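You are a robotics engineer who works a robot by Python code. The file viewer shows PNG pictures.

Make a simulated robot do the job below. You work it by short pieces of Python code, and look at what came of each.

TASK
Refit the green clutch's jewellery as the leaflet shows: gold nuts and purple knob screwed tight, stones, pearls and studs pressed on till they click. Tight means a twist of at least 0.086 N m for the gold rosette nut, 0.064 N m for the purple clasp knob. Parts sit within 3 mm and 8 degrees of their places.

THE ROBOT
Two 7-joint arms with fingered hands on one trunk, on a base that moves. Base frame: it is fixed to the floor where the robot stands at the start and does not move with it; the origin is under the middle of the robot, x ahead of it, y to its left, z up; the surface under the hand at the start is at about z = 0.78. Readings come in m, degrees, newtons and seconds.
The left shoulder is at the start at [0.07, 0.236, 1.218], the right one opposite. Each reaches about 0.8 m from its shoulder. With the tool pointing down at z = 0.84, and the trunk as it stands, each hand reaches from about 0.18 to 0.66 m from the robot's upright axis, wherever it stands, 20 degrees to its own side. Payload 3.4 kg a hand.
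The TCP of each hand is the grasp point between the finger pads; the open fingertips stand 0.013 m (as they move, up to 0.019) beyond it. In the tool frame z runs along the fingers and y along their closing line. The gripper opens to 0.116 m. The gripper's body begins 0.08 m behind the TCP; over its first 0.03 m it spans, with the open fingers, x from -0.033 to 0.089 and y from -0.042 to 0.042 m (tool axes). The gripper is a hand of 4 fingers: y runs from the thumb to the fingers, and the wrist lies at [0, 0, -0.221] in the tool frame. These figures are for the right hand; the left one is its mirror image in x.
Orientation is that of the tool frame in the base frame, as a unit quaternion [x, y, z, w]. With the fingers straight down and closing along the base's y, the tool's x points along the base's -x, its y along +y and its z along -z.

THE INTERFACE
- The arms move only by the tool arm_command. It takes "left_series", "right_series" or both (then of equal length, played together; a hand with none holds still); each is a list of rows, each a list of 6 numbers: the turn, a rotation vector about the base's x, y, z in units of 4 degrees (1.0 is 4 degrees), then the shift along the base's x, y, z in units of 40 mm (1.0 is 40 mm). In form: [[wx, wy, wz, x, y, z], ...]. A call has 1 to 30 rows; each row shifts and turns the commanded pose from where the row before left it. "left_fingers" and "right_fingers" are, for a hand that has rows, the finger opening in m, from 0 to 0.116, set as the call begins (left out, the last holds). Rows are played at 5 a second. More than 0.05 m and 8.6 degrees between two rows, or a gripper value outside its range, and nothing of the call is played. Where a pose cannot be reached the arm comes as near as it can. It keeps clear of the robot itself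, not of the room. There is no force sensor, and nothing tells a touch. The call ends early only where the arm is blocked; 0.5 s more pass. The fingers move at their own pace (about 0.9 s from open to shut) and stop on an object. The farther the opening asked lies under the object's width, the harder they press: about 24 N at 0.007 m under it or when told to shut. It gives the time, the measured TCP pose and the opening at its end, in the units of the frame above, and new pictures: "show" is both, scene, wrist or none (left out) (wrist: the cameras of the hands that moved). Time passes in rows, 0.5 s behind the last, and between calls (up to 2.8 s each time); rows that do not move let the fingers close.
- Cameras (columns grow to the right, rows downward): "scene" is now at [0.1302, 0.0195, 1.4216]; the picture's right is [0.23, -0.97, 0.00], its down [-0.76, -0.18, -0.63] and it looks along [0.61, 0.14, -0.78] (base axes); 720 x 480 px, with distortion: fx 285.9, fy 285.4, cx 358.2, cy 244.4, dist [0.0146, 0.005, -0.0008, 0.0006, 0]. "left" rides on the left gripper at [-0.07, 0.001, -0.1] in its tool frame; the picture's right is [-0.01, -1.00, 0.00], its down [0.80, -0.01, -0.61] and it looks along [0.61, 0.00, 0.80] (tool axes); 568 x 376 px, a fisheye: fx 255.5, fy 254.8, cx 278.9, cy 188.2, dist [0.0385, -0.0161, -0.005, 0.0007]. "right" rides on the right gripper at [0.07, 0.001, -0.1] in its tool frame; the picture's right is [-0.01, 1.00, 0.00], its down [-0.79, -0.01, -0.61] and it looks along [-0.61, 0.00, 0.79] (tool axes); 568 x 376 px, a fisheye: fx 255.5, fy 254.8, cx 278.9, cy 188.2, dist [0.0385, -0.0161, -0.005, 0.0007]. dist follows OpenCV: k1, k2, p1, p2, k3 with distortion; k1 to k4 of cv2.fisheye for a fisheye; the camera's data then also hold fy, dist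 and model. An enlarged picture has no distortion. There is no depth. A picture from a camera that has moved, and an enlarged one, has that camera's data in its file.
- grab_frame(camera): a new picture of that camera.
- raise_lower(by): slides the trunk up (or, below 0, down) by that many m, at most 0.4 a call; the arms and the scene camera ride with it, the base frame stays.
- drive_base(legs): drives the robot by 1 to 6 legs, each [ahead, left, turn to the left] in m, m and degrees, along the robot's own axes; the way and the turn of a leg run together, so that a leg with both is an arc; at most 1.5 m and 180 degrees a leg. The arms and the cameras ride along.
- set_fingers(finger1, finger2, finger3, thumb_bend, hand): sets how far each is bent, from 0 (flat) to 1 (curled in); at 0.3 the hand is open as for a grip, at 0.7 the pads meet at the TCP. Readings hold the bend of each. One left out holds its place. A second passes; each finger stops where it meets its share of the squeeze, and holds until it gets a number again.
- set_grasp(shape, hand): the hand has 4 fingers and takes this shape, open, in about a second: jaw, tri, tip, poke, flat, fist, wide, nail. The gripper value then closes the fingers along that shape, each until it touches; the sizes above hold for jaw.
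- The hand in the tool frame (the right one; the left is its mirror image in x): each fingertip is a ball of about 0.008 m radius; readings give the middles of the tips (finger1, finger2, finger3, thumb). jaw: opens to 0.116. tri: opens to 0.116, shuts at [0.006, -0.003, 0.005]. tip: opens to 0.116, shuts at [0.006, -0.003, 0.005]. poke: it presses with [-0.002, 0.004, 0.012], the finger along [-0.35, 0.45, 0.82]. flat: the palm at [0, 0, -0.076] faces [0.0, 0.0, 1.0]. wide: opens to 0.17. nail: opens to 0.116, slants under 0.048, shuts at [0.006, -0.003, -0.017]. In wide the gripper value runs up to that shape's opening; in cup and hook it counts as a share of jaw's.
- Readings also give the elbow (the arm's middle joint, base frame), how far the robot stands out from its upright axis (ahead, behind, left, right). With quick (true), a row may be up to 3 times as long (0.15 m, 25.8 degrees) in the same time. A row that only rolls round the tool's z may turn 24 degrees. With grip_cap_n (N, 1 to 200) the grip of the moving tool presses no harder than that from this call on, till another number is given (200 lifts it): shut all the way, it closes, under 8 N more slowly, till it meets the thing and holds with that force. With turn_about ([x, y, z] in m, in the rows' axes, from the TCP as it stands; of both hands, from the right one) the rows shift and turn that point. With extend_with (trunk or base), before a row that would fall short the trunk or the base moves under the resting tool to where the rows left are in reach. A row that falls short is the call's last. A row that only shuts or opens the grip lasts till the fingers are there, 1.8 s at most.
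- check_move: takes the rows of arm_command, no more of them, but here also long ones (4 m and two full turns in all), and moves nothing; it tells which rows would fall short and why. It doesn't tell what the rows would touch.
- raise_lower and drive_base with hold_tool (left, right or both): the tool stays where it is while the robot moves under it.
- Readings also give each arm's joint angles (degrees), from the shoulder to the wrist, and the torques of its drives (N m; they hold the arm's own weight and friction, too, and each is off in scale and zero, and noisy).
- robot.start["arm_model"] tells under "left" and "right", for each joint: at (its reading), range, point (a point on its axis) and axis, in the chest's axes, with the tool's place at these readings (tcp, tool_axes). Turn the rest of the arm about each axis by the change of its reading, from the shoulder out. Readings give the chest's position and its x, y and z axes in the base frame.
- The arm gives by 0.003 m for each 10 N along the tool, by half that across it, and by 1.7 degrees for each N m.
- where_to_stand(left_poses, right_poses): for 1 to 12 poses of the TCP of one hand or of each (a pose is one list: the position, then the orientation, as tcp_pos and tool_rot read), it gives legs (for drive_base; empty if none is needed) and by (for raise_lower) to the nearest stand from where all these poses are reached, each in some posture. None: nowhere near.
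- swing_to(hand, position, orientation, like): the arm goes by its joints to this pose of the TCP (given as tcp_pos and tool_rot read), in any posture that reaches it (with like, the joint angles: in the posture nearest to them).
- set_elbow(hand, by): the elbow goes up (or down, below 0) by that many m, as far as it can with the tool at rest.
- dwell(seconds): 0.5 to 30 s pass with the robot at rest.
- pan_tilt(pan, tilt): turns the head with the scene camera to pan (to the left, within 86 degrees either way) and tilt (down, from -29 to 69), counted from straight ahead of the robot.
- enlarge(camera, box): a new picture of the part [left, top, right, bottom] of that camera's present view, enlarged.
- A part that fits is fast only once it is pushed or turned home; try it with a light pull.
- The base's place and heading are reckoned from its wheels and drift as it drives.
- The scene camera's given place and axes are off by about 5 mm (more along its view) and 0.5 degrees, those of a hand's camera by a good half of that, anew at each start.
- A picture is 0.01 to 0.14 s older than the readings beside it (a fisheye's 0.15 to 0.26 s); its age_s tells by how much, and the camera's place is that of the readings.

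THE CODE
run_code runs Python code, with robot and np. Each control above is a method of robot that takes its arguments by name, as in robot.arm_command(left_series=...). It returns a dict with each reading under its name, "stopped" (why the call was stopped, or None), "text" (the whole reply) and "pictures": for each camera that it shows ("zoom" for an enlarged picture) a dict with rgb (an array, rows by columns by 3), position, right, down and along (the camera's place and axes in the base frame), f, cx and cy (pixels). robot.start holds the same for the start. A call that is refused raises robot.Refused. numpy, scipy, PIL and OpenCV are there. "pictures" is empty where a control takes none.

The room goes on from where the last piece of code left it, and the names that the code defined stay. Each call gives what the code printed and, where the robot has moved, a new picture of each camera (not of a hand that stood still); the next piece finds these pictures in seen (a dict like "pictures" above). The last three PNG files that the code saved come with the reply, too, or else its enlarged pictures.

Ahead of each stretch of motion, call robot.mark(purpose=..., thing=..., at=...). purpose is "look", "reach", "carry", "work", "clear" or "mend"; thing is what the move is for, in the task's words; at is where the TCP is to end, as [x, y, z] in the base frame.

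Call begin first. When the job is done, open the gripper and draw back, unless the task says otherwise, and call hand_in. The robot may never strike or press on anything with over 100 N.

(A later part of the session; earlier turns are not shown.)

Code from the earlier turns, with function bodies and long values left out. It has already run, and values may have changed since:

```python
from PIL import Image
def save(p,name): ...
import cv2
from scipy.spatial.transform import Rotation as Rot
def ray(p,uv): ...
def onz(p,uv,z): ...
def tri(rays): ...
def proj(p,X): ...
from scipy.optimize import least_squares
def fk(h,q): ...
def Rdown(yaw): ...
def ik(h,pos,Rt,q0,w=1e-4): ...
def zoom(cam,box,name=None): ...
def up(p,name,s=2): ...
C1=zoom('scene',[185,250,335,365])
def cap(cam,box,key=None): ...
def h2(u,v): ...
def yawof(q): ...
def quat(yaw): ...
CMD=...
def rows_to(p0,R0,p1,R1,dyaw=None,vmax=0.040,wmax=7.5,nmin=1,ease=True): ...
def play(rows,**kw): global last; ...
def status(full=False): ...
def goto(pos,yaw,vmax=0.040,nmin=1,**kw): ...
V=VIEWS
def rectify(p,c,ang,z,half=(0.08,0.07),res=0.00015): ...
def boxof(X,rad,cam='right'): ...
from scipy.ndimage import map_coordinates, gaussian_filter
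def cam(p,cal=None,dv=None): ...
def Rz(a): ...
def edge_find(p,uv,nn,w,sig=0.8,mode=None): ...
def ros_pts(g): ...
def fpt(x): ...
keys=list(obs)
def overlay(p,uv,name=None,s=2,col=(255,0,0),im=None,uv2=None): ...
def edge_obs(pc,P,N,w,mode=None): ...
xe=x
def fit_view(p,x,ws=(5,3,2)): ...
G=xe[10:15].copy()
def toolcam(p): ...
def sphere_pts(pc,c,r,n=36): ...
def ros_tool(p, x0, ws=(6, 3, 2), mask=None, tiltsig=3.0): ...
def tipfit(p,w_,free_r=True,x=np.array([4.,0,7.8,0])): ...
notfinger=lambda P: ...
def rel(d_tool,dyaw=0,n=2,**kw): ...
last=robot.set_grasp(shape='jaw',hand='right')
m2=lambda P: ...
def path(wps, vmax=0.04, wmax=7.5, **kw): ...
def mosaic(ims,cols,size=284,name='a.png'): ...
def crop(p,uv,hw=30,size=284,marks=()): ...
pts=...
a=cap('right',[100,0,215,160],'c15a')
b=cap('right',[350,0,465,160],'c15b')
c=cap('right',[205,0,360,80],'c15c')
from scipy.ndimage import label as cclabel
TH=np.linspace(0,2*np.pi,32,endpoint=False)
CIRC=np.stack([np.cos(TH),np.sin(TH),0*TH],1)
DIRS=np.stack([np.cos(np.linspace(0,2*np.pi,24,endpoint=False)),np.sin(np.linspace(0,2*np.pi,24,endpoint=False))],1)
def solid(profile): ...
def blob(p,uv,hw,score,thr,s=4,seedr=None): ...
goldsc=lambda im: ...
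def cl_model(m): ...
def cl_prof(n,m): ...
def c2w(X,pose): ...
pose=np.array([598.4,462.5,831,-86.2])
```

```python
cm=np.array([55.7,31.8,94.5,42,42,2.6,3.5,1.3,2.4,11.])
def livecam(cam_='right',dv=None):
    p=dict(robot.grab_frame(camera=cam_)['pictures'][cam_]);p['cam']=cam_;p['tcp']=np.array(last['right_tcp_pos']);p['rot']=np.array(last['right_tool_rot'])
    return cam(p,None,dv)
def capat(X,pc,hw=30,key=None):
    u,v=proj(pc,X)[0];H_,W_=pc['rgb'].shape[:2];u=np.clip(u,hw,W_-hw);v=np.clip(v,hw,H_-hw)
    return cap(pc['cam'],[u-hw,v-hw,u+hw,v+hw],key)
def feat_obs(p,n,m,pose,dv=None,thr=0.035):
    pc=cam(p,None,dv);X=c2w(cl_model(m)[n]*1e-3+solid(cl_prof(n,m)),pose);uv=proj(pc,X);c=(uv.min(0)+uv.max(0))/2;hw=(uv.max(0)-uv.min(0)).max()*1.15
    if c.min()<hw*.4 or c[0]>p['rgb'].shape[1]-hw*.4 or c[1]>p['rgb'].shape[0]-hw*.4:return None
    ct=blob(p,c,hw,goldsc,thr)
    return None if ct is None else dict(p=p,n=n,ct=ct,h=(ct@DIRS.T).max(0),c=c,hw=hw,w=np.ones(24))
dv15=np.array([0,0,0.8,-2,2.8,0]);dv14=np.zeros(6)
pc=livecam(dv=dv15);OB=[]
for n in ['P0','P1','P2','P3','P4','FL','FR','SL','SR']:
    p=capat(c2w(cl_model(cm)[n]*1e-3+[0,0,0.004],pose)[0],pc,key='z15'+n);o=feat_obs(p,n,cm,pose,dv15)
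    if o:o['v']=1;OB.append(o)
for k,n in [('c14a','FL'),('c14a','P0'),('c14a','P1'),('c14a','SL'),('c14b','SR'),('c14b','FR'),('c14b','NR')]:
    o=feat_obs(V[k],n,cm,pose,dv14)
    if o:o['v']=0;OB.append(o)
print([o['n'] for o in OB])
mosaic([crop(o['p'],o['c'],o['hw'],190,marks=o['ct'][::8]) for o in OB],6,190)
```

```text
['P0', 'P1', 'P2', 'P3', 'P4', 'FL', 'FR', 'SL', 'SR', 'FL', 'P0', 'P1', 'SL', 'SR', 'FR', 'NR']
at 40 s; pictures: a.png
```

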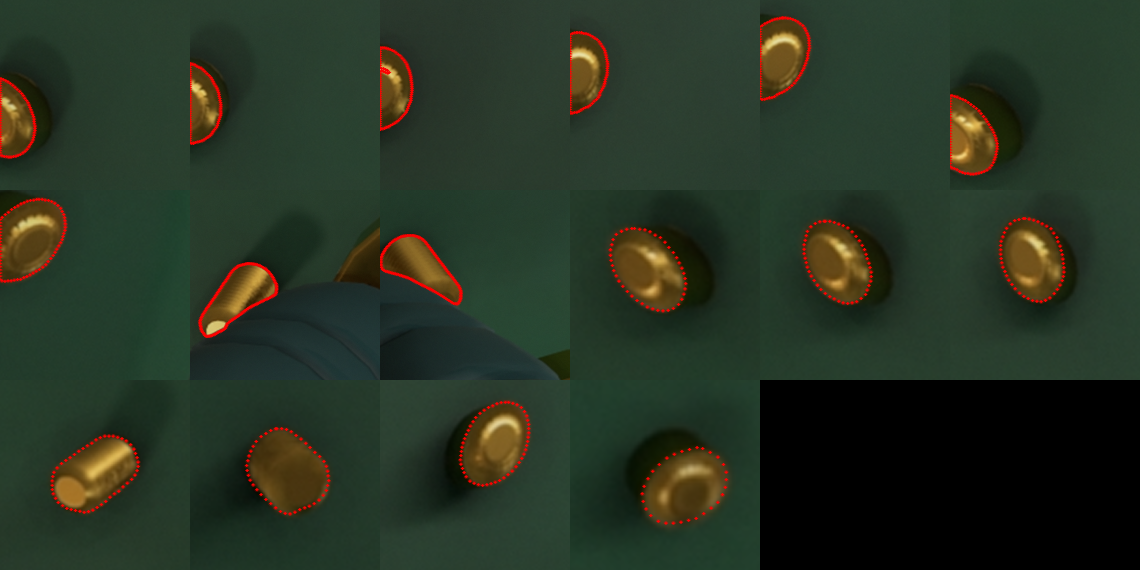

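```python
def bgcheck(p,ct,okfun,d):
    i=(ct@DIRS.T).argmax(0);q=ct[i]+DIRS*d;sm=gaussian_filter(p['rgb'].astype(float),(1.5,1.5,0))
    col=np.stack([map_coordinates(sm[...,k],[q[:,1],q[:,0]],order=1,mode='nearest') for k in range(3)],-1)
    H_,W_=sm.shape[:2];ins=(q[:,0]>1)&(q[:,0]<W_-2)&(q[:,1]>1)&(q[:,1]<H_-2)
    return okfun(col)*ins*1.0
isgreen=lambda c:(c[...,1]>c[...,2]*1.15)&(c[...,1]>c[...,0]*1.1)
def feat_obs(p,n,m,pose,dv=None,thr=0.035):
    pc=cam(p,None,dv);X=c2w(cl_model(m)[n]*1e-3+solid(cl_prof(n,m)),pose);uv=proj(pc,X);c=(uv.min(0)+uv.max(0))/2;hw=(uv.max(0)-uv.min(0)).max()*1.15
    for it in range(3):
        ct=blob(p,c,hw,goldsc,thr,s=max(1,int(120/hw)))
        if ct is None:return None
        c=(ct.min(0)+ct.max(0))/2
    return dict(p=p,n=n,ct=ct,h=(ct@DIRS.T).max(0),c=c,hw=hw,w=bgcheck(p,ct,isgreen,hw*0.08))
for o in OB:
    o.update(feat_obs(o['p'],o['n'],cm,pose,[dv14,dv15][o['v']]))
def sup(pc,X): return (proj(pc,X)@DIRS.T).max(0)
def fcl(x,OB=OB):
    pose=x[:4];m=x[4:14];res=[]
    for o in OB:
        dv=x[14+6*o['v']:20+6*o['v']];pc=cam(o['p'],None,dv);X=c2w(cl_model(m)[o['n']]*1e-3+solid(cl_prof(o['n'],m)),pose)
        sc=np.linalg.norm(X[0]-pc['position'])/pc['f']*1000
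        res.append((sup(pc,X)-o['h'])*sc*o['w']/0.15)
    return np.r_[np.concatenate(res),(x[14:].reshape(-1,6)/np.array([.2,.2,.4,.7,.7,.7])).ravel(),(m[7]-1.3)/0.2]
s=least_squares(fcl,np.r_[pose,cm,np.zeros(12)],loss='soft_l1');xc=s.x;print(xc[:14],xc[14:].reshape(-1,6),s.cost);print(np.sqrt(np.diag(np.linalg.inv(s.jac.T@s.jac)))[:14])
def show_cl(OB,pose,m,dvs,name='a.png'):
    ims=[]
    for o in OB:
        pc=cam(o['p'],None,dvs[o['v']]);uv=proj(pc,c2w(cl_model(m)[o['n']]*1e-3+solid(cl_prof(o['n'],m)),pose))
        ims.append(crop(o['p'],o['c'],o['hw']*.75,190,marks=uv[::2]))
    mosaic(ims,6,190,name)
show_cl(OB,xc[:4],xc[4:14],xc[14:].reshape(-1,6))
```

```text
[598.4511 464.4141 830.5945 -85.6057  57.1745  32.0946  95.3788  43.1371  43.155    2.5646   3.6667   1.3      2.4545  11.7043] [[ 0.4661  0.2084  0.3955  0.2217  1.0338 -0.5306]
 [ 0.2047  0.1974 -0.2354 -0.2217 -1.034   0.5306]] 64.37391152754392
[0.5513 1.1862 0.7066 0.3942 0.0381 0.0465 0.1323 0.0333 0.1658 0.0077 0.2692 0.2    0.0338 0.2152]
at 40 s; pictures: a.png
```

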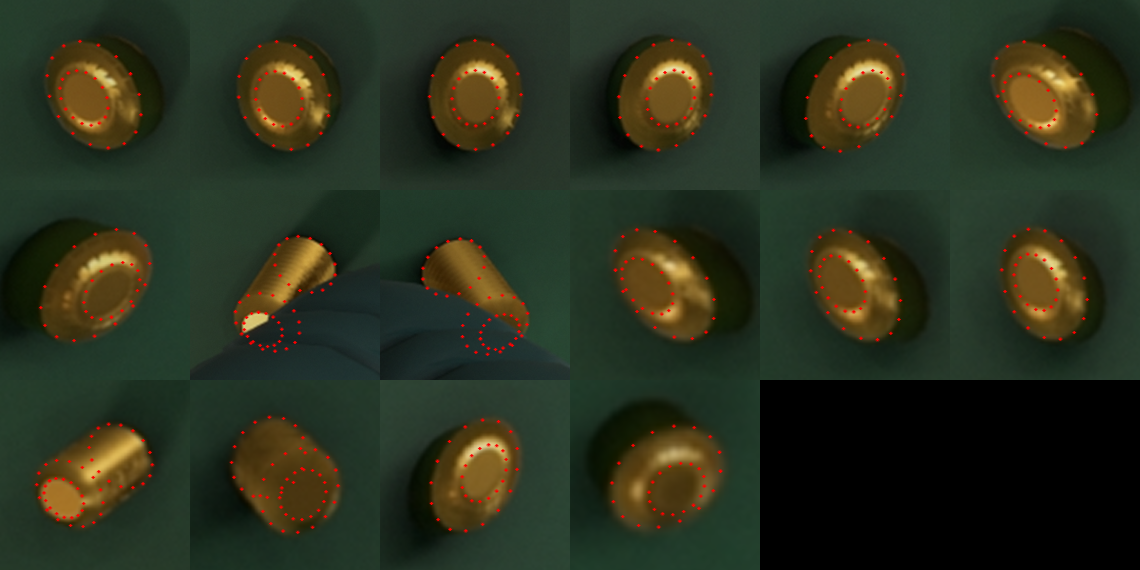

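```python
CLM=xc[4:14].copy();CLP=xc[:4].copy()
segs=[((-11.6,-30.3),(-30,-41.9)),((-30,-41.9),(-39.2,-65.4)),((-39.2,-65.4),(-18.6,-50.7)),((-12.3,-48.8),(1.8,-66.6)),((1.8,-66.6),(1.2,-45.8))]
LP=[];LN=[]
for a_,b_ in segs:
    a_=np.array(a_);b_=np.array(b_);t=(b_-a_)/np.linalg.norm(b_-a_)
    for f_ in np.linspace(0.2,0.8,7):LP.append(np.r_[a_+f_*(b_-a_),0]*1e-3);LN.append([t[1],-t[0],0])
LP=np.array(LP);LN=np.array(LN);offs=[]
for i,k in list(enumerate(keys))[1:]:
    pc=cam(V[k],xe[:6],xe[15+6*i:21+6*i]);Rr=Rz(xe[9]);Pw=LP@Rr.T+xe[6:9]*1e-3
    e,nn,g=edge_obs(pc,Pw,LN@Rr.T,3,'log');Q=np.array([Rr.T@(onz(pc,u,xe[8]*1e-3)-xe[6:9]*1e-3) for u in e]);offs.append(((Q-LP)*LN).sum(1))
offs=np.median(offs,0).reshape(5,7);print(offs*1000)
for j in range(5):offs[j]=np.polyval(np.polyfit(range(7),offs[j],1),range(7))
LP=LP+LN*offs.ravel()[:,None]
def ros_all():
    P,N=ros_pts(G);return np.r_[P,LP],np.r_[N,LN]
BR=np.array([[0,1,0],[1,0,0],[0,0,-1.]])
def ros_tool2(ps,x0,ws=(6,3,2),tiltsig=1.0):
    P,N=ros_all();x=np.array(x0,float);pcs=[toolcam(p) for p in ps]
    def tr(x):
        M=Rot.from_rotvec(x[:3],degrees=True).as_matrix()@BR;return P@M.T+x[3:]*1e-3,N@M.T
    for w in ws:
        Pw,Nw=tr(x);E=[]
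        for pc in pcs:
            k=pc['f']/640;e,nn,g=edge_obs(pc,Pw,Nw,w*k,'log');ok=np.ones(len(P),bool);sm=pc['_sm']
            for d in (-1.0e-3,0,1.2e-3):
                q=proj(pc,Pw+Nw*d);col=np.stack([map_coordinates(sm[...,c],[q[:,1],q[:,0]],order=1,mode='nearest') for c in range(3)],-1)
                if d<=0: ok&=(col[:,0]>col[:,2]*1.35)&(col[:,0]>col[:,1]*0.97)
                else: ok&=~((col[:,2]>col[:,0]*1.2)&(col[:,2]>col[:,1]*0.9))
            E.append((e,nn,ok*(g>4)*np.where(((Pw-pc['position'])*Nw).sum(1)>0,1,0.6)/k))
        def f(x):
            rr=np.concatenate([((proj(pc,tr(x)[0])-e)*nn).sum(1)*wt/0.5 for pc,(e,nn,wt) in zip(pcs,E)])
            return np.r_[np.sign(rr)*np.sqrt(np.log1p(rr**2)),x[:2]/tiltsig]
        s=least_squares(f,x);x=s.x
    return x,[proj(pc,tr(x)[0])[E_[2]>0] for pc,E_ in zip(pcs,E)],tr
p=cap('right',[145,75,425,260],'r15w')
xh,uvs,_=ros_tool2([p],[0,0,0.3,1.2,1.0,12.6]);print(xh);_=overlay(p,uvs[0],'a.png')
for k in ('r12','r13','r14','r15'):print(k,ros_tool2([V[k]],xh)[0])
```

```text
[[ 0.4516  0.4794  0.4881  0.5657  0.5521  0.6537  0.6574]
 [ 0.4947  0.5497  0.4964  0.5152  0.3344  0.2841  0.2752]
 [-0.4173 -0.5191 -0.3071 -0.2025 -0.1204 -0.3263 -0.0246]
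 [ 0.7823  0.7067  0.605   0.5231  0.6739  0.569   0.4806]
 [-0.3496 -0.281  -0.2022 -0.1779 -0.0638 -0.0652 -0.1411]]
[-0.7592  1.0113 -0.0135  1.6428  0.7315 12.6195]
r12 [ 0.0256  1.0134  0.0055  1.1452  1.2246 11.8809]
r13 [ 0.0093  0.7979  0.1919  1.269   1.1484 12.1611]
r14 [-0.8903  0.6971 -0.1245  1.5842  0.8464 12.7036]
r15 [-0.3721  0.6374 -0.0573  1.677   0.8557 12.8871]
at 40 s; pictures: a.png
```

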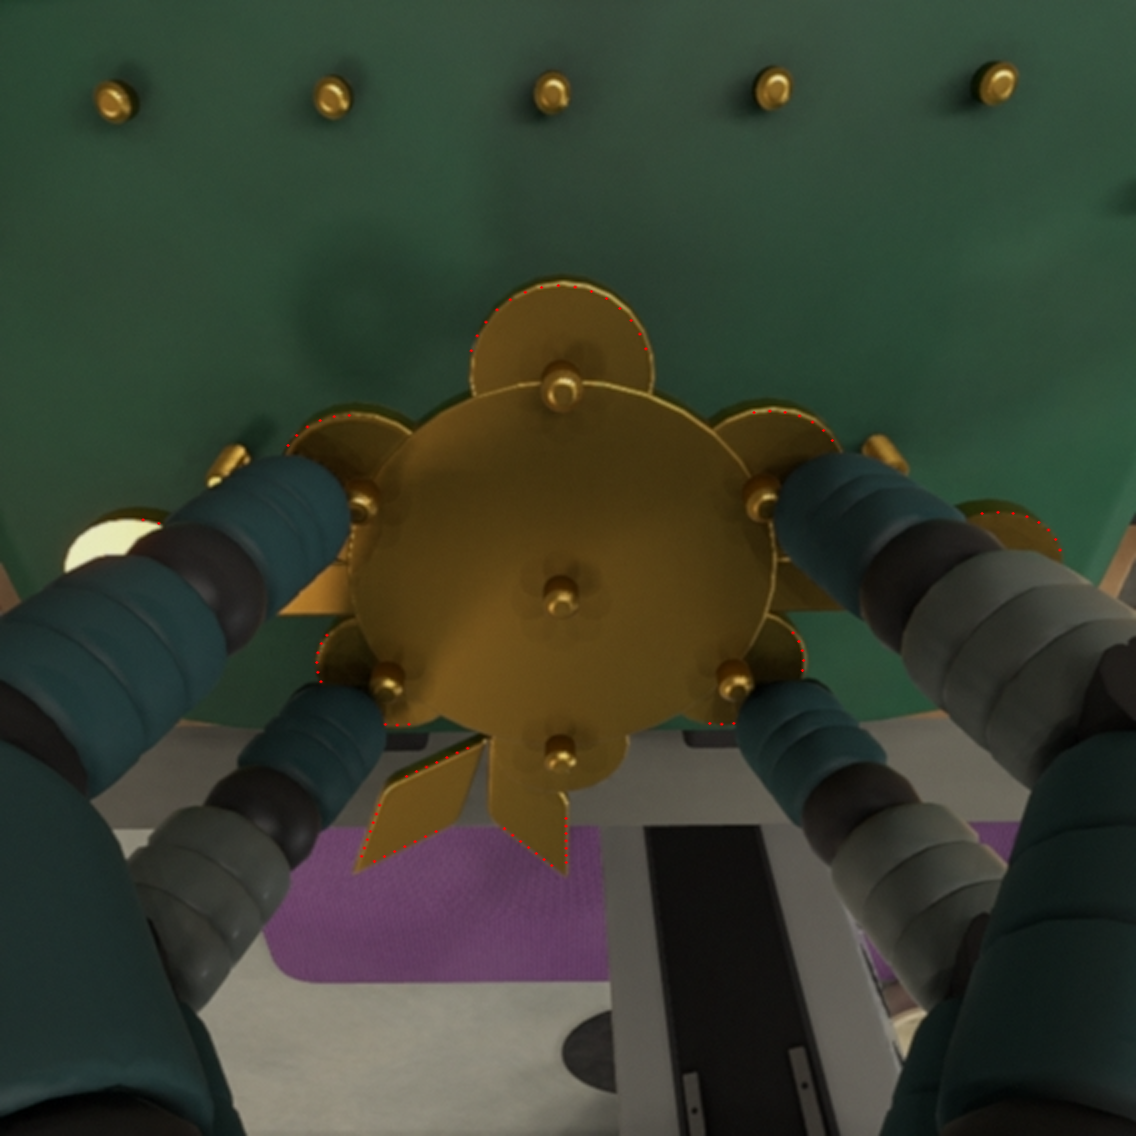

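```python
def tool_from(pc):
    pt=toolcam(pc);Mw=np.stack([pc[k] for k in('right','down','along')],1);Mt=np.stack([pt[k] for k in('right','down','along')],1)
    Rw=Mw@Mt.T;return pc['position']-Rw@pt['position'],Rw
DVS=np.array([.3,.3,.6,1.5,1.5,1.5])
def locate(names,dv0=None,show=None):
    dv=np.zeros(6) if dv0 is None else np.array(dv0);pc=livecam(dv=dv);O=[]
    for n in names:
        p=capat(c2w(cl_model(CLM)[n]*1e-3+[0,0,0.004],CLP)[0],pc);o=feat_obs(p,n,CLM,CLP,dv)
        if o and o['w'].sum()>6:o['v']=0;O.append(o)
    def f(dv):
        res=[]
        for o in O:
            pc=cam(o['p'],None,dv);X=c2w(cl_model(CLM)[o['n']]*1e-3+solid(cl_prof(o['n'],CLM)),CLP)
            res.append((sup(pc,X)-o['h'])*np.linalg.norm(X[0]-pc['position'])/pc['f']*1000*o['w']/0.15)
        return np.r_[np.concatenate(res),dv/DVS]
    s=least_squares(f,dv,loss='soft_l1');dv=s.x
    if show:show_cl(O,CLP,CLM,[dv],show)
    print('locate',[o['n'] for o in O],'dv',np.round(dv,2),'cost %.1f'%s.cost)
    return tool_from(cam(O[0]['p'],None,dv))+(dv,)
def w2c(X): return (np.atleast_2d(X)-CLP[:3]*1e-3)@Rz(CLP[3])*1000
def holes(T,Rw,xh):
    M=Rot.from_rotvec(xh[:3],degrees=True).as_matrix()@BR
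    H=np.array([[-G[0],0,-3.3],[G[0],0,-3.3],[0,0,-3.3],[0,-60,-3.3]])*1e-3@M.T+xh[3:]*1e-3
    return w2c(H@Rw.T+T)
ROW=['P0','P1','P2','P3','P4','FL','FR']
T,Rw,dv=locate(ROW,xc[20:26]);print(T,T-CMD['pos'],Rot.from_matrix(Rw@CMD['R'].T).as_rotvec(degrees=True))
xh=np.array([-0.5,0.8,-0.03,1.65,0.8,12.75]);print(holes(T,Rw,xh))
```

```text
locate ['P0', 'P1', 'P2', 'P3', 'P4', 'FL', 'FR'] dv [ 0.19  0.41 -0.23 -0.02 -1.01  0.72] cost 14.4
[0.5965 0.4649 0.8895] [-0.      0.0024  0.0005] [ 0.1875  0.7747 -0.1483]
[[-60.107   -0.3147  42.536 ]
 [ 60.2949  -0.5483  43.0707]
 [  0.094   -0.4315  42.8033]
 [ -0.0223 -60.4313  42.7596]]
at 40 s; pictures: 118_zoom.png, 119_zoom.png, 120_zoom.png
```

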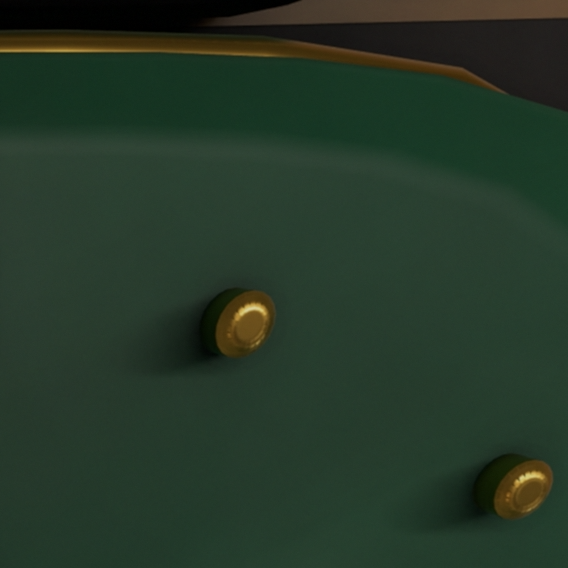

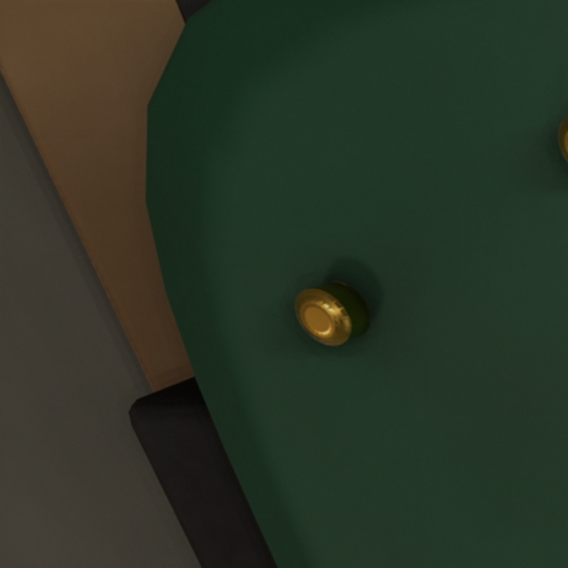

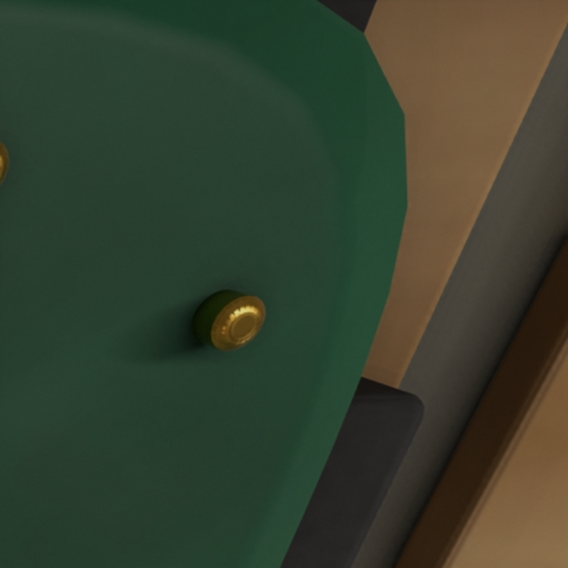

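```python
def tiny(): Image.fromarray(np.zeros((8,8,3),np.uint8)).save('t.png')
def relc(d,dyaw=0,n=2,**kw):
    return goto(CMD['pos']+Rz(CLP[3])@np.array(d,float)*1e-3,CMD['yaw']+dyaw,vmax=0.012,nmin=n,**kw)
relc([-0.1,0.4,-25],0.1,n=4);status()
T,Rw,dv=locate(ROW,[0.2,0.4,0,0,0,0]);print(T-CMD['pos'],Rot.from_matrix(Rw@CMD['R'].T).as_rotvec(degrees=True))
p=cap('right',[145,75,425,260],'r16w');xh,uvs,_=ros_tool2([p],xh,tiltsig=0.5);print(xh);print(holes(T,Rw,xh))
c=cap('scene',[205,265,295,325]);up(c,'a.png')
```

```text
t 41.6 stop None tcp [0.5989 0.4642 0.864 ] yaw 184.5 err mm [2.  1.6 0. ] deg [-0.01  0.23 -0.03] open 0.0534
  q [68.4, 29.0, -82.7, 80.3, -107.9, 83.5, -12.9] tau [14.1, 0.25, 6.08, 2.28, 0.01, -0.09, -0.02]
locate ['P0', 'P1', 'P2', 'P3', 'P4', 'FL', 'FR'] dv [0.31 0.44 0.36 0.64 0.2  0.52] cost 17.4
[ 0.0016  0.0034 -0.0009] [0.2861 0.6711 0.3568]
[-0.5943  0.6394 -0.0529  1.701   0.7185 12.9689]
[[-61.1227   1.1397  15.9711]
 [ 59.2745   2.2259  16.5051]
 [ -0.9241   1.6828  16.2381]
 [ -0.3828 -58.3148  16.2446]]
at 42 s; pictures: scene, right, a.png
```

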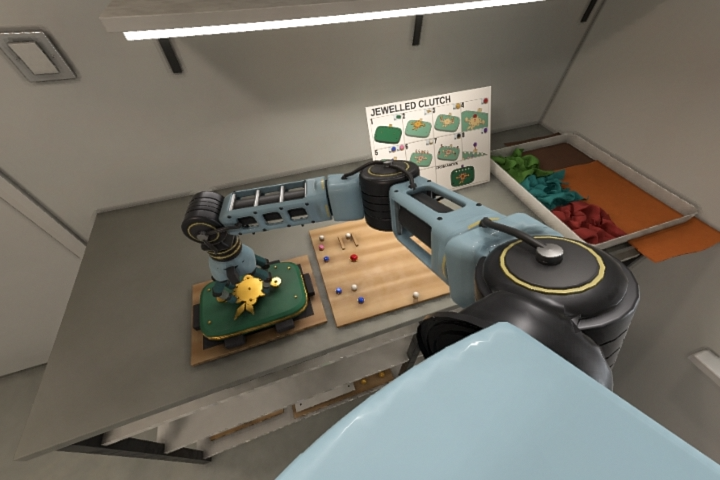

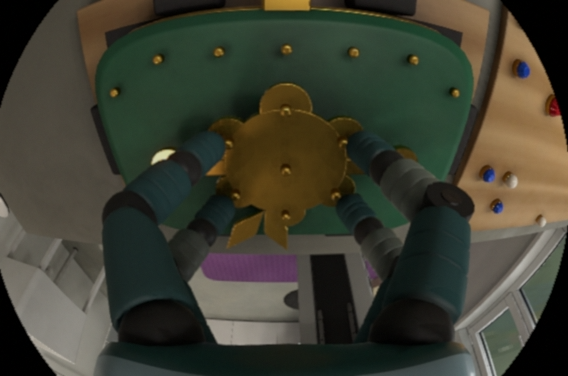

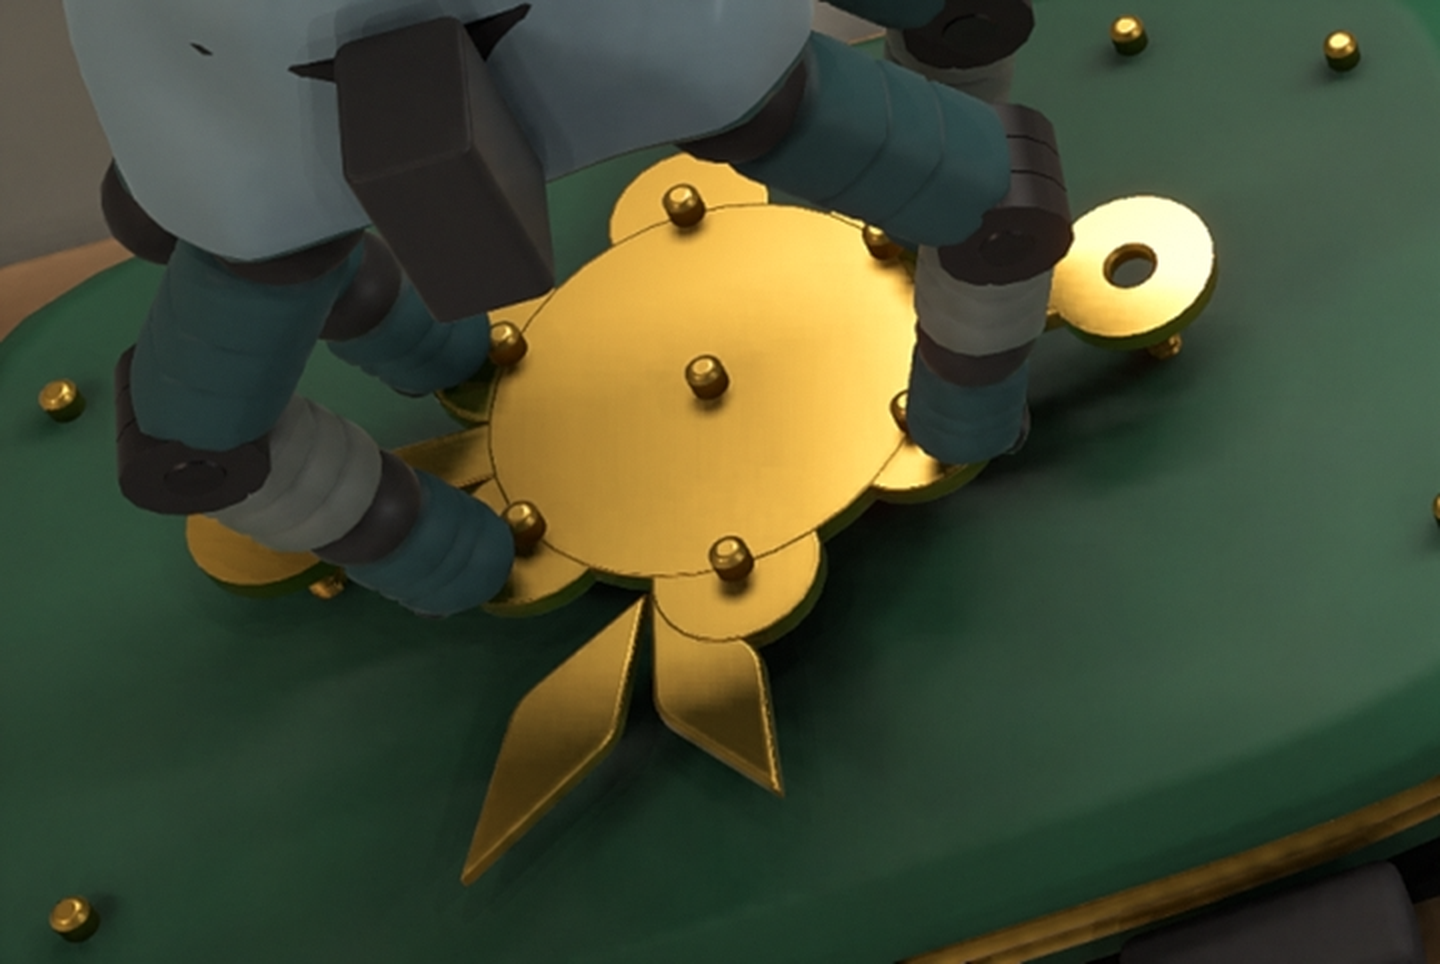

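```python
relc([0.9,-1.7,-2.5],-0.5,n=2);status()
T,Rw,dv=locate(ROW,dv);print(T-CMD['pos'],Rot.from_matrix(Rw@CMD['R'].T).as_rotvec(degrees=True))
p=cap('right',[145,75,425,260],'r17w');xh,uvs,_=ros_tool2([p],xh,tiltsig=0.5);print(xh);print(holes(T,Rw,xh));tiny()
```

```text
t 42.4 stop None tcp [0.5962 0.4624 0.8618] yaw 184.0 err mm [0.9 0.8 0.3] deg [-0.01  0.34  0.01] open 0.0534
  q [68.1, 29.2, -82.8, 80.7, -108.1, 83.3, -12.1] tau [13.74, 1.25, 6.0, 1.98, -0.02, 0.0, 0.07]
locate ['P0', 'P1', 'P2', 'P3', 'P4', 'FL', 'FR'] dv [ 0.29  0.37  0.25  1.47  1.43 -1.45] cost 20.1
[ 0.0019  0.004  -0.0014] [0.3287 0.5865 0.3398]
[-0.3623  0.5074 -0.0256  1.7753  0.7366 13.1074]
[[-60.8407   0.5061  13.1047]
 [ 59.5625   0.4454  13.0874]
 [ -0.6391   0.4757  13.096 ]
 [ -0.6693 -59.5242  13.1521]]
at 42 s; pictures: scene, t.png
```

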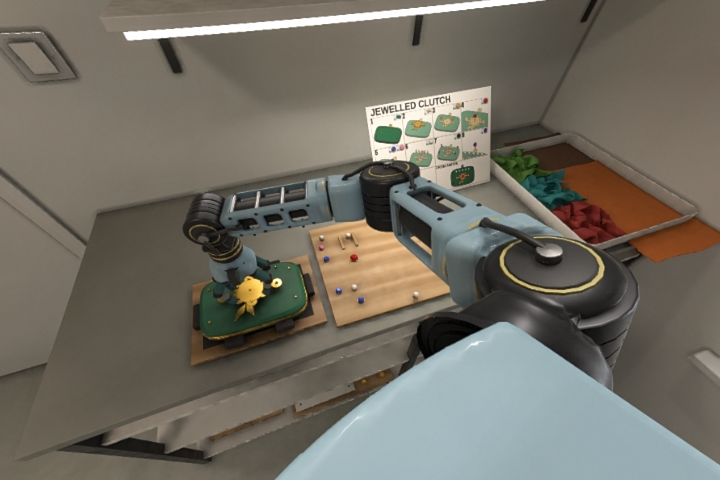

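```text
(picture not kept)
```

```python
relc([0.6,-0.4,-4.5],0,n=3);status()
T,Rw,dv=locate(ROW,dv);print(T-CMD['pos'],Rot.from_matrix(Rw@CMD['R'].T).as_rotvec(degrees=True))
p=cap('right',[145,75,425,260],'r18w');xh,uvs,_=ros_tool2([p],xh,tiltsig=1.0);print(xh);print(holes(T,Rw,xh))
c=cap('scene',[205,265,295,325]);save(c,'a.png')
```

```text
t 43.1 stop None tcp [0.5952 0.4619 0.8583] yaw 184.0 err mm [0.3 0.9 1.3] deg [-0.01  0.23  0.01] open 0.0534
  q [67.9, 29.3, -82.9, 80.8, -108.3, 83.0, -12.0] tau [12.13, 0.15, 4.72, 1.7, 0.17, -0.02, -0.06]
locate ['P0', 'P1', 'P2', 'P3', 'P4', 'FL', 'FR'] dv [ 0.38  0.37  0.3   0.85  2.83 -0.08] cost 23.3
[0.0008 0.0037 0.0014] [0.3191 0.5415 0.3349]
[ 0.5823  1.2287  0.3     2.356   1.0021 12.1412]
[[-59.8127  -0.0077  13.362 ]
 [ 60.572   -0.7642  11.386 ]
 [  0.3796  -0.3859  12.374 ]
 [ -0.0096 -60.3801  11.6323]]
at 43 s; pictures: scene, a.png
```

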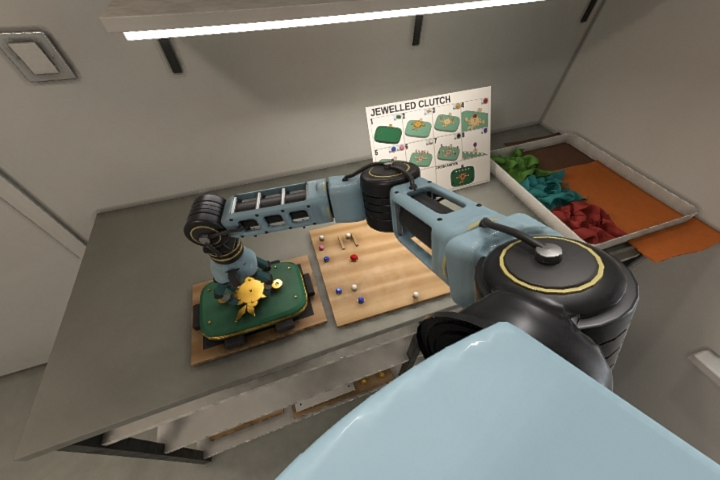

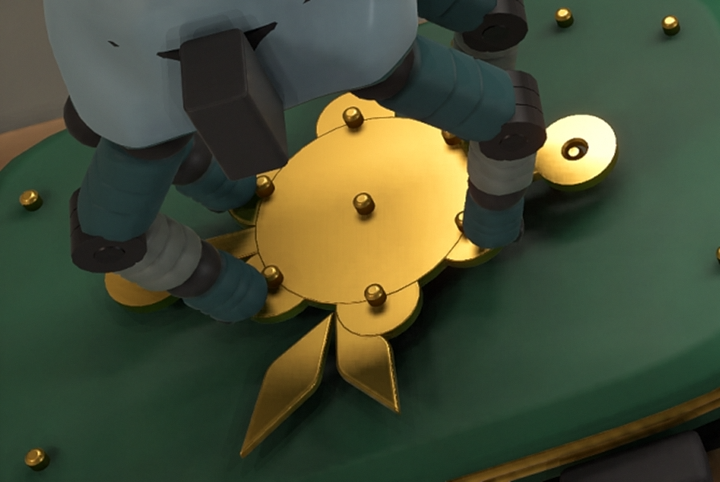

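```python
c1=cap('scene',[262,275,292,295]);c2=cap('scene',[212,290,242,310])
pL=cap('right',[135,125,205,190]);pR=cap('right',[365,125,435,190])
mosaic([c1['rgb'],c2['rgb']],2,600,'a.png');mosaic([pL['rgb'],pR['rgb']],2,500,'b.png')
_=overlay(p,uvs[0],'c.png')
```

```text
at 43 s; pictures: a.png, b.png, c.png
```

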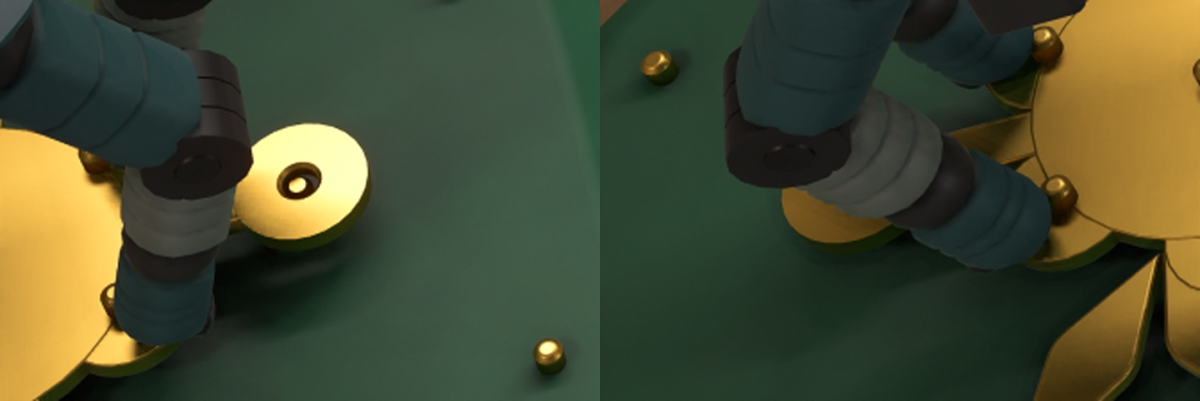

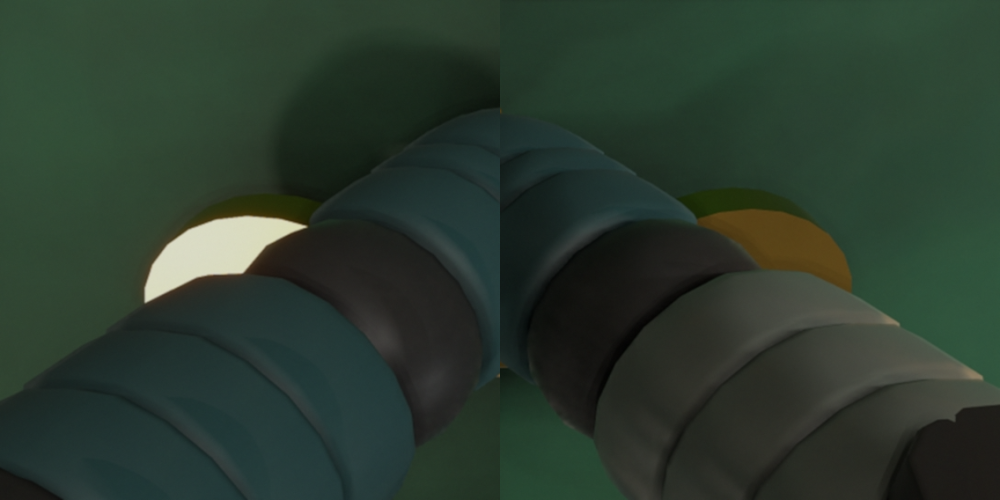

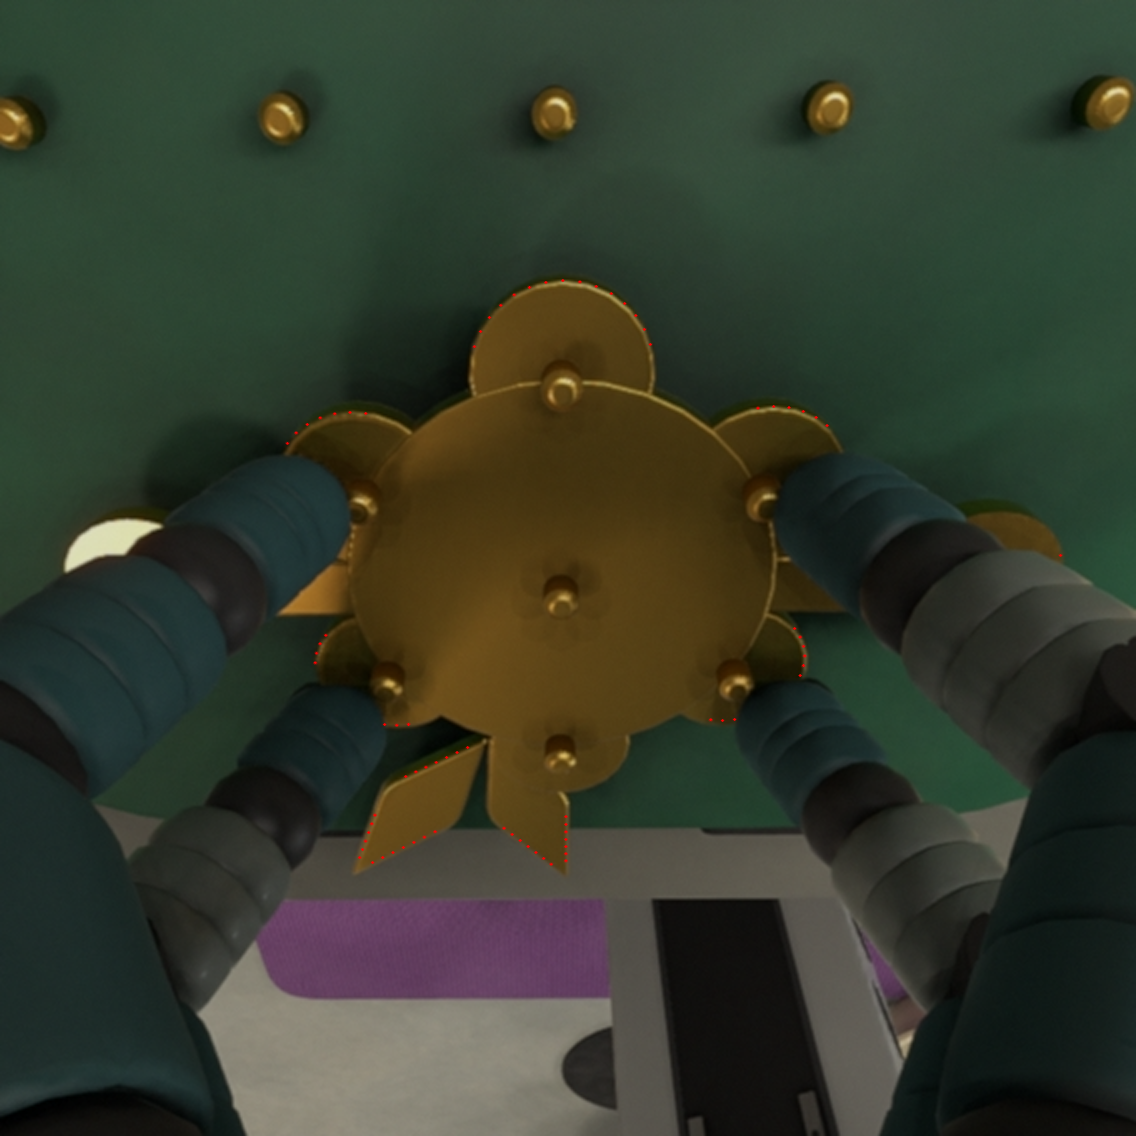

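```python
ps=cap('scene',[195,258,315,338],'s18')
def scene_locate(ps,names,dv0=np.zeros(6),sig=np.array([.6,.6,.6,7,7,7.])):
    dv=np.array(dv0,float);O=[]
    for n in names:
        pc=cam(ps,None,dv);X=c2w(cl_model(CLM)[n]*1e-3+solid(cl_prof(n,CLM)),CLP);uv=proj(pc,X);c=(uv.min(0)+uv.max(0))/2
        ct=blob(ps,c,40,goldsc,0.035,s=3)
        if ct is None:continue
        ct=blob(ps,(ct.min(0)+ct.max(0))/2,16,goldsc,0.035,s=6);O.append((n,(ct@DIRS.T).max(0),ct))
    def f(x):
        pc=cam(ps,None,x[:6]);return np.r_[np.concatenate([(sup(pc,c2w(cl_model(CLM)[n]*1e-3+solid(cl_prof(n,CLM)),CLP))+x[6]-h)/0.5 for n,h,_ in O]),x[:6]/sig]
    s=least_squares(f,np.r_[dv,0],loss='soft_l1');print('scene',s.x,s.cost);return s.x[:6],O
print(proj(ps,c2w(np.array([cl_model(CLM)[n]*1e-3+[0,0,0.004] for n in ['FL','NL','NR','FR','P4']]),CLP)))
dvs,O=scene_locate(ps,['FL','NL','NR','FR','P4'])
pc=cam(ps,None,dvs);uv=np.concatenate([proj(pc,c2w(cl_model(CLM)[n]*1e-3+solid(cl_prof(n,CLM)),CLP))[::4] for n in ['FL','NL','NR','FR','P4']]+[proj(pc,c2w(cl_model(CLM)['SR']*1e-3+solid([(1.45,11.7)]),CLP))[::4]]+[proj(pc,c2w(np.array([sx*G[0],0,0])*1e-3+solid([(G[1],14.7)]),CLP)) for sx in(1,-1)])
_=overlay(ps,uv,'a.png')
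# plate thickness from the eye's side
for pp,t,b_ in ((pL,(250,216),(275,194)),(pR,(255,209),(235,188))):
    pt=toolcam(pp);k=568/500;X=onz(pt,np.array(t)*k,0.013);o,d=ray(pt,np.array(b_)*k);print(tri([(o,d),(X,np.array([0,0,1.]))])[0]-X)
```

```text
[[ 75.4513 179.0312]
 [ 82.6561 375.0631]
 [603.8651 216.3559]
 [559.8544  42.9682]
 [478.7512  37.7518]]
scene [  3.1261  13.7775   2.6035 163.8665 -44.5192  46.5605   2.2945] 1165.4903727739415
[-0.0002  0.0002  0.0046]
[-0.     -0.      0.0041]
at 43 s; pictures: a.png
```

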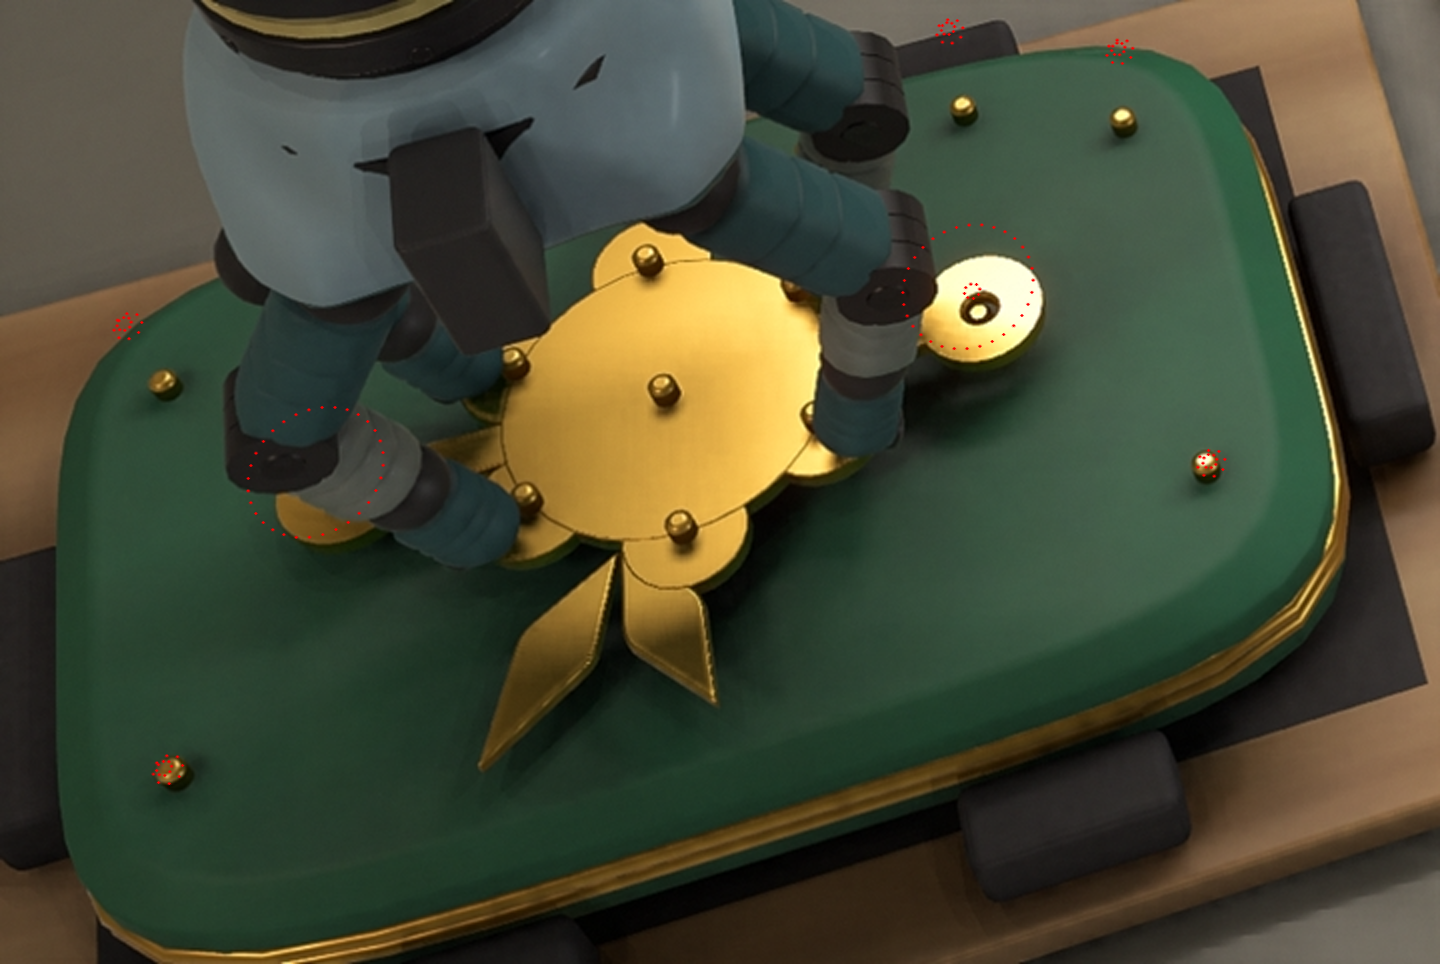

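```python
sp={'FL':(163,381),'NL':(173.5,770),'NR':(1206,462.5),'FR':(1123,118),'P4':(963,105.5)}
Xs=c2w(np.array([cl_model(CLM)[n]*1e-3+[0,0,0.0042] for n in sp]),CLP);us=np.array([h2(*v) for v in sp.values()])
s=least_squares(lambda d:np.r_[(proj(cam(ps,None,d),Xs)-us).ravel()/0.4,d/np.array([.6,.6,.6,7,7,7.])],np.zeros(6));dvs=s.x;print(dvs,s.fun[:10]*0.4)
pc=cam(ps,None,dvs)
print('stud top',w2c(onz(pc,h2(978,313),CLP[2]*1e-3+0.0117)))
th=np.radians(np.arange(0,360,10));Nn=np.stack([np.cos(th),np.sin(th),0*th],1)
for sx,m in ((1,(np.cos(th)>-0.6)),(-1,(np.sin(th)<0.1)&(np.cos(th)<0.5))):
  for ztop in (14,15):
    x=np.array([sx*G[0],0.])
    for w in (5,2,2):
        Pw=c2w((np.r_[x,ztop]+Nn[m]*G[1])*1e-3,CLP);e,nn,g=edge_obs(pc,Pw,Nn[m]@Rz(CLP[3]).T,w)
        x=least_squares(lambda x:((proj(pc,c2w((np.r_[x,ztop]+Nn[m]*G[1])*1e-3,CLP))-e)*nn).sum(1)/0.3,x,loss='cauchy').x
    print('scene eye',sx,ztop,x)
# eyes in the hand camera
for pp,sx in ((pL,-1),(pR,1)):
  pt=toolcam(pp);m=(np.sin(th)>0.15)&(sx*np.cos(th)>-0.25)
  for zt in (12.5,13.3):
    x=np.array([1.7,0.8+sx*G[0]])
    for w in (10,4,3):
        Nt=Nn[m]@BR.T;Pw=(np.r_[x,zt]+Nt*G[1])*1e-3;e,nn,g=edge_obs(pt,Pw,Nt,w)
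        x=least_squares(lambda x:((proj(pt,(np.r_[x,zt]+Nt*G[1])*1e-3)-e)*nn).sum(1)/0.7,x,loss='cauchy').x
    print('hand eye',sx,zt,x,w2c(Rw@np.r_[x,zt]*1e-3+T))
tiny()
```

```text
[-0.1363 -0.3547  0.4522 -2.6197 -3.4103  7.594 ] [ 0.0958 -0.0507 -0.0767  0.0036  0.173   0.0658 -0.0282 -0.2707 -0.1668  0.2451]
stud top [[59.792   0.3141 11.7   ]]
scene eye 1 14 [60.4729 -0.1678]
scene eye 1 15 [60.5491 -0.8803]
scene eye -1 14 [-60.2402   0.5252]
scene eye -1 15 [-59.9102  -0.1525]
hand eye -1 12.5 [  1.7592 -59.1552] [[-59.7254  -0.963   15.6954]]
hand eye -1 13.3 [  1.3219 -59.6491] [[-60.2247  -1.407   14.9024]]
hand eye 1 12.5 [ 1.1172 61.7362] [[61.1629 -1.7337 14.9467]]
hand eye 1 13.3 [ 0.6779 62.2652] [[61.6865 -2.1807 14.1474]]
at 43 s; pictures: t.png
```

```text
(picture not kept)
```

```python
relc([-0.6,1.2,-0.5],0.2,n=2);status()
T,Rw,dv=locate(ROW,dv);print(T-CMD['pos'],Rot.from_matrix(Rw@CMD['R'].T).as_rotvec(degrees=True))
EY=np.array([[1.98,-58.9,12.1],[1.34,61.5,12.1]])*1e-3;print(w2c(EY@Rw.T+T))
c=cap('scene',[205,265,295,325]);save(c,'a.png')
```

```text
t 43.7 stop None tcp [0.5965 0.462  0.8575] yaw 184.2 err mm [0.4 0.3 1. ] deg [-0.01  0.34 -0.19] open 0.0535
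  q [67.7, 29.1, -83.0, 80.2, -108.3, 82.7, -12.4] tau [14.06, 0.62, 5.89, 1.6, -0.18, 0.08, -0.14]
locate ['P0', 'P1', 'P2', 'P3', 'P4', 'FL', 'FR'] dv [ 0.2   0.2   0.35 -0.01  1.9  -1.59] cost 30.4
[ 0.      0.0028 -0.0013] [0.1618 0.5388 0.2061]
[[-59.2092  -0.4739  12.7214]
 [ 61.1902  -1.0912  12.3033]]
at 44 s; pictures: scene, a.png
```

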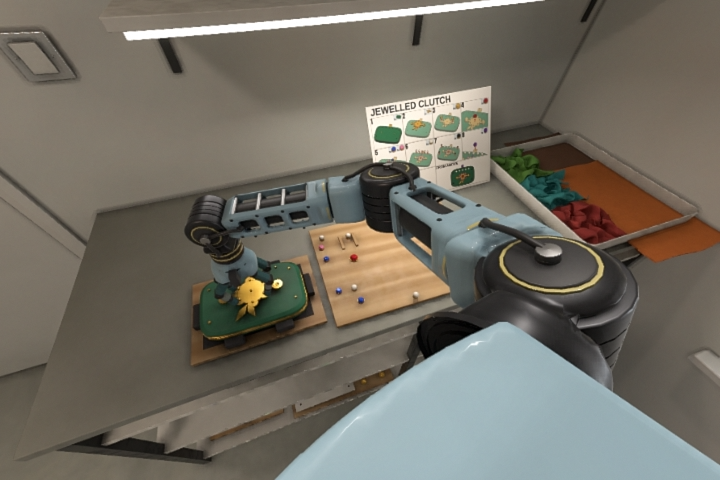

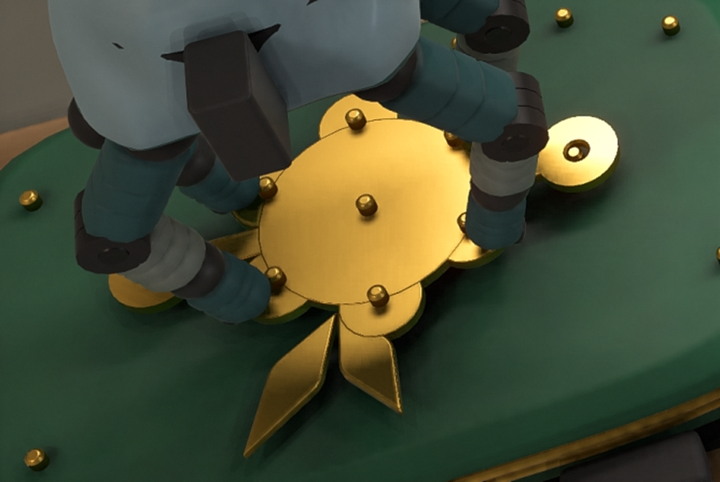

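```python
relc([-0.6,0.6,-10],0,n=4);status()
T,Rw,dv=locate(ROW,dv);print(T-CMD['pos'],Rot.from_matrix(Rw@CMD['R'].T).as_rotvec(degrees=True))
print(w2c(EY@Rw.T+T))
c=cap('scene',[205,265,295,325]);save(c,'a.png')
```

```text
t 44.8 stop None tcp [0.5974 0.4634 0.8482] yaw 184.2 err mm [0.8 1.1 1.7] deg [-0.01  0.34 -0.19] open 0.0536
  q [67.1, 28.4, -83.4, 78.8, -108.7, 81.8, -13.0] tau [13.24, 0.03, 5.29, 1.12, -0.15, -0.24, 0.03]
locate ['P0', 'P1', 'P2', 'P3', 'P4', 'FL', 'FR'] dv [0.38 0.45 0.36 1.01 1.4  0.28] cost 25.8
[0.001  0.0031 0.0013] [0.3116 0.739  0.2689]
[[-59.9899   0.9846   5.506 ]
 [ 60.4084   0.4965   4.7437]]
at 45 s; pictures: scene, right, a.png
```

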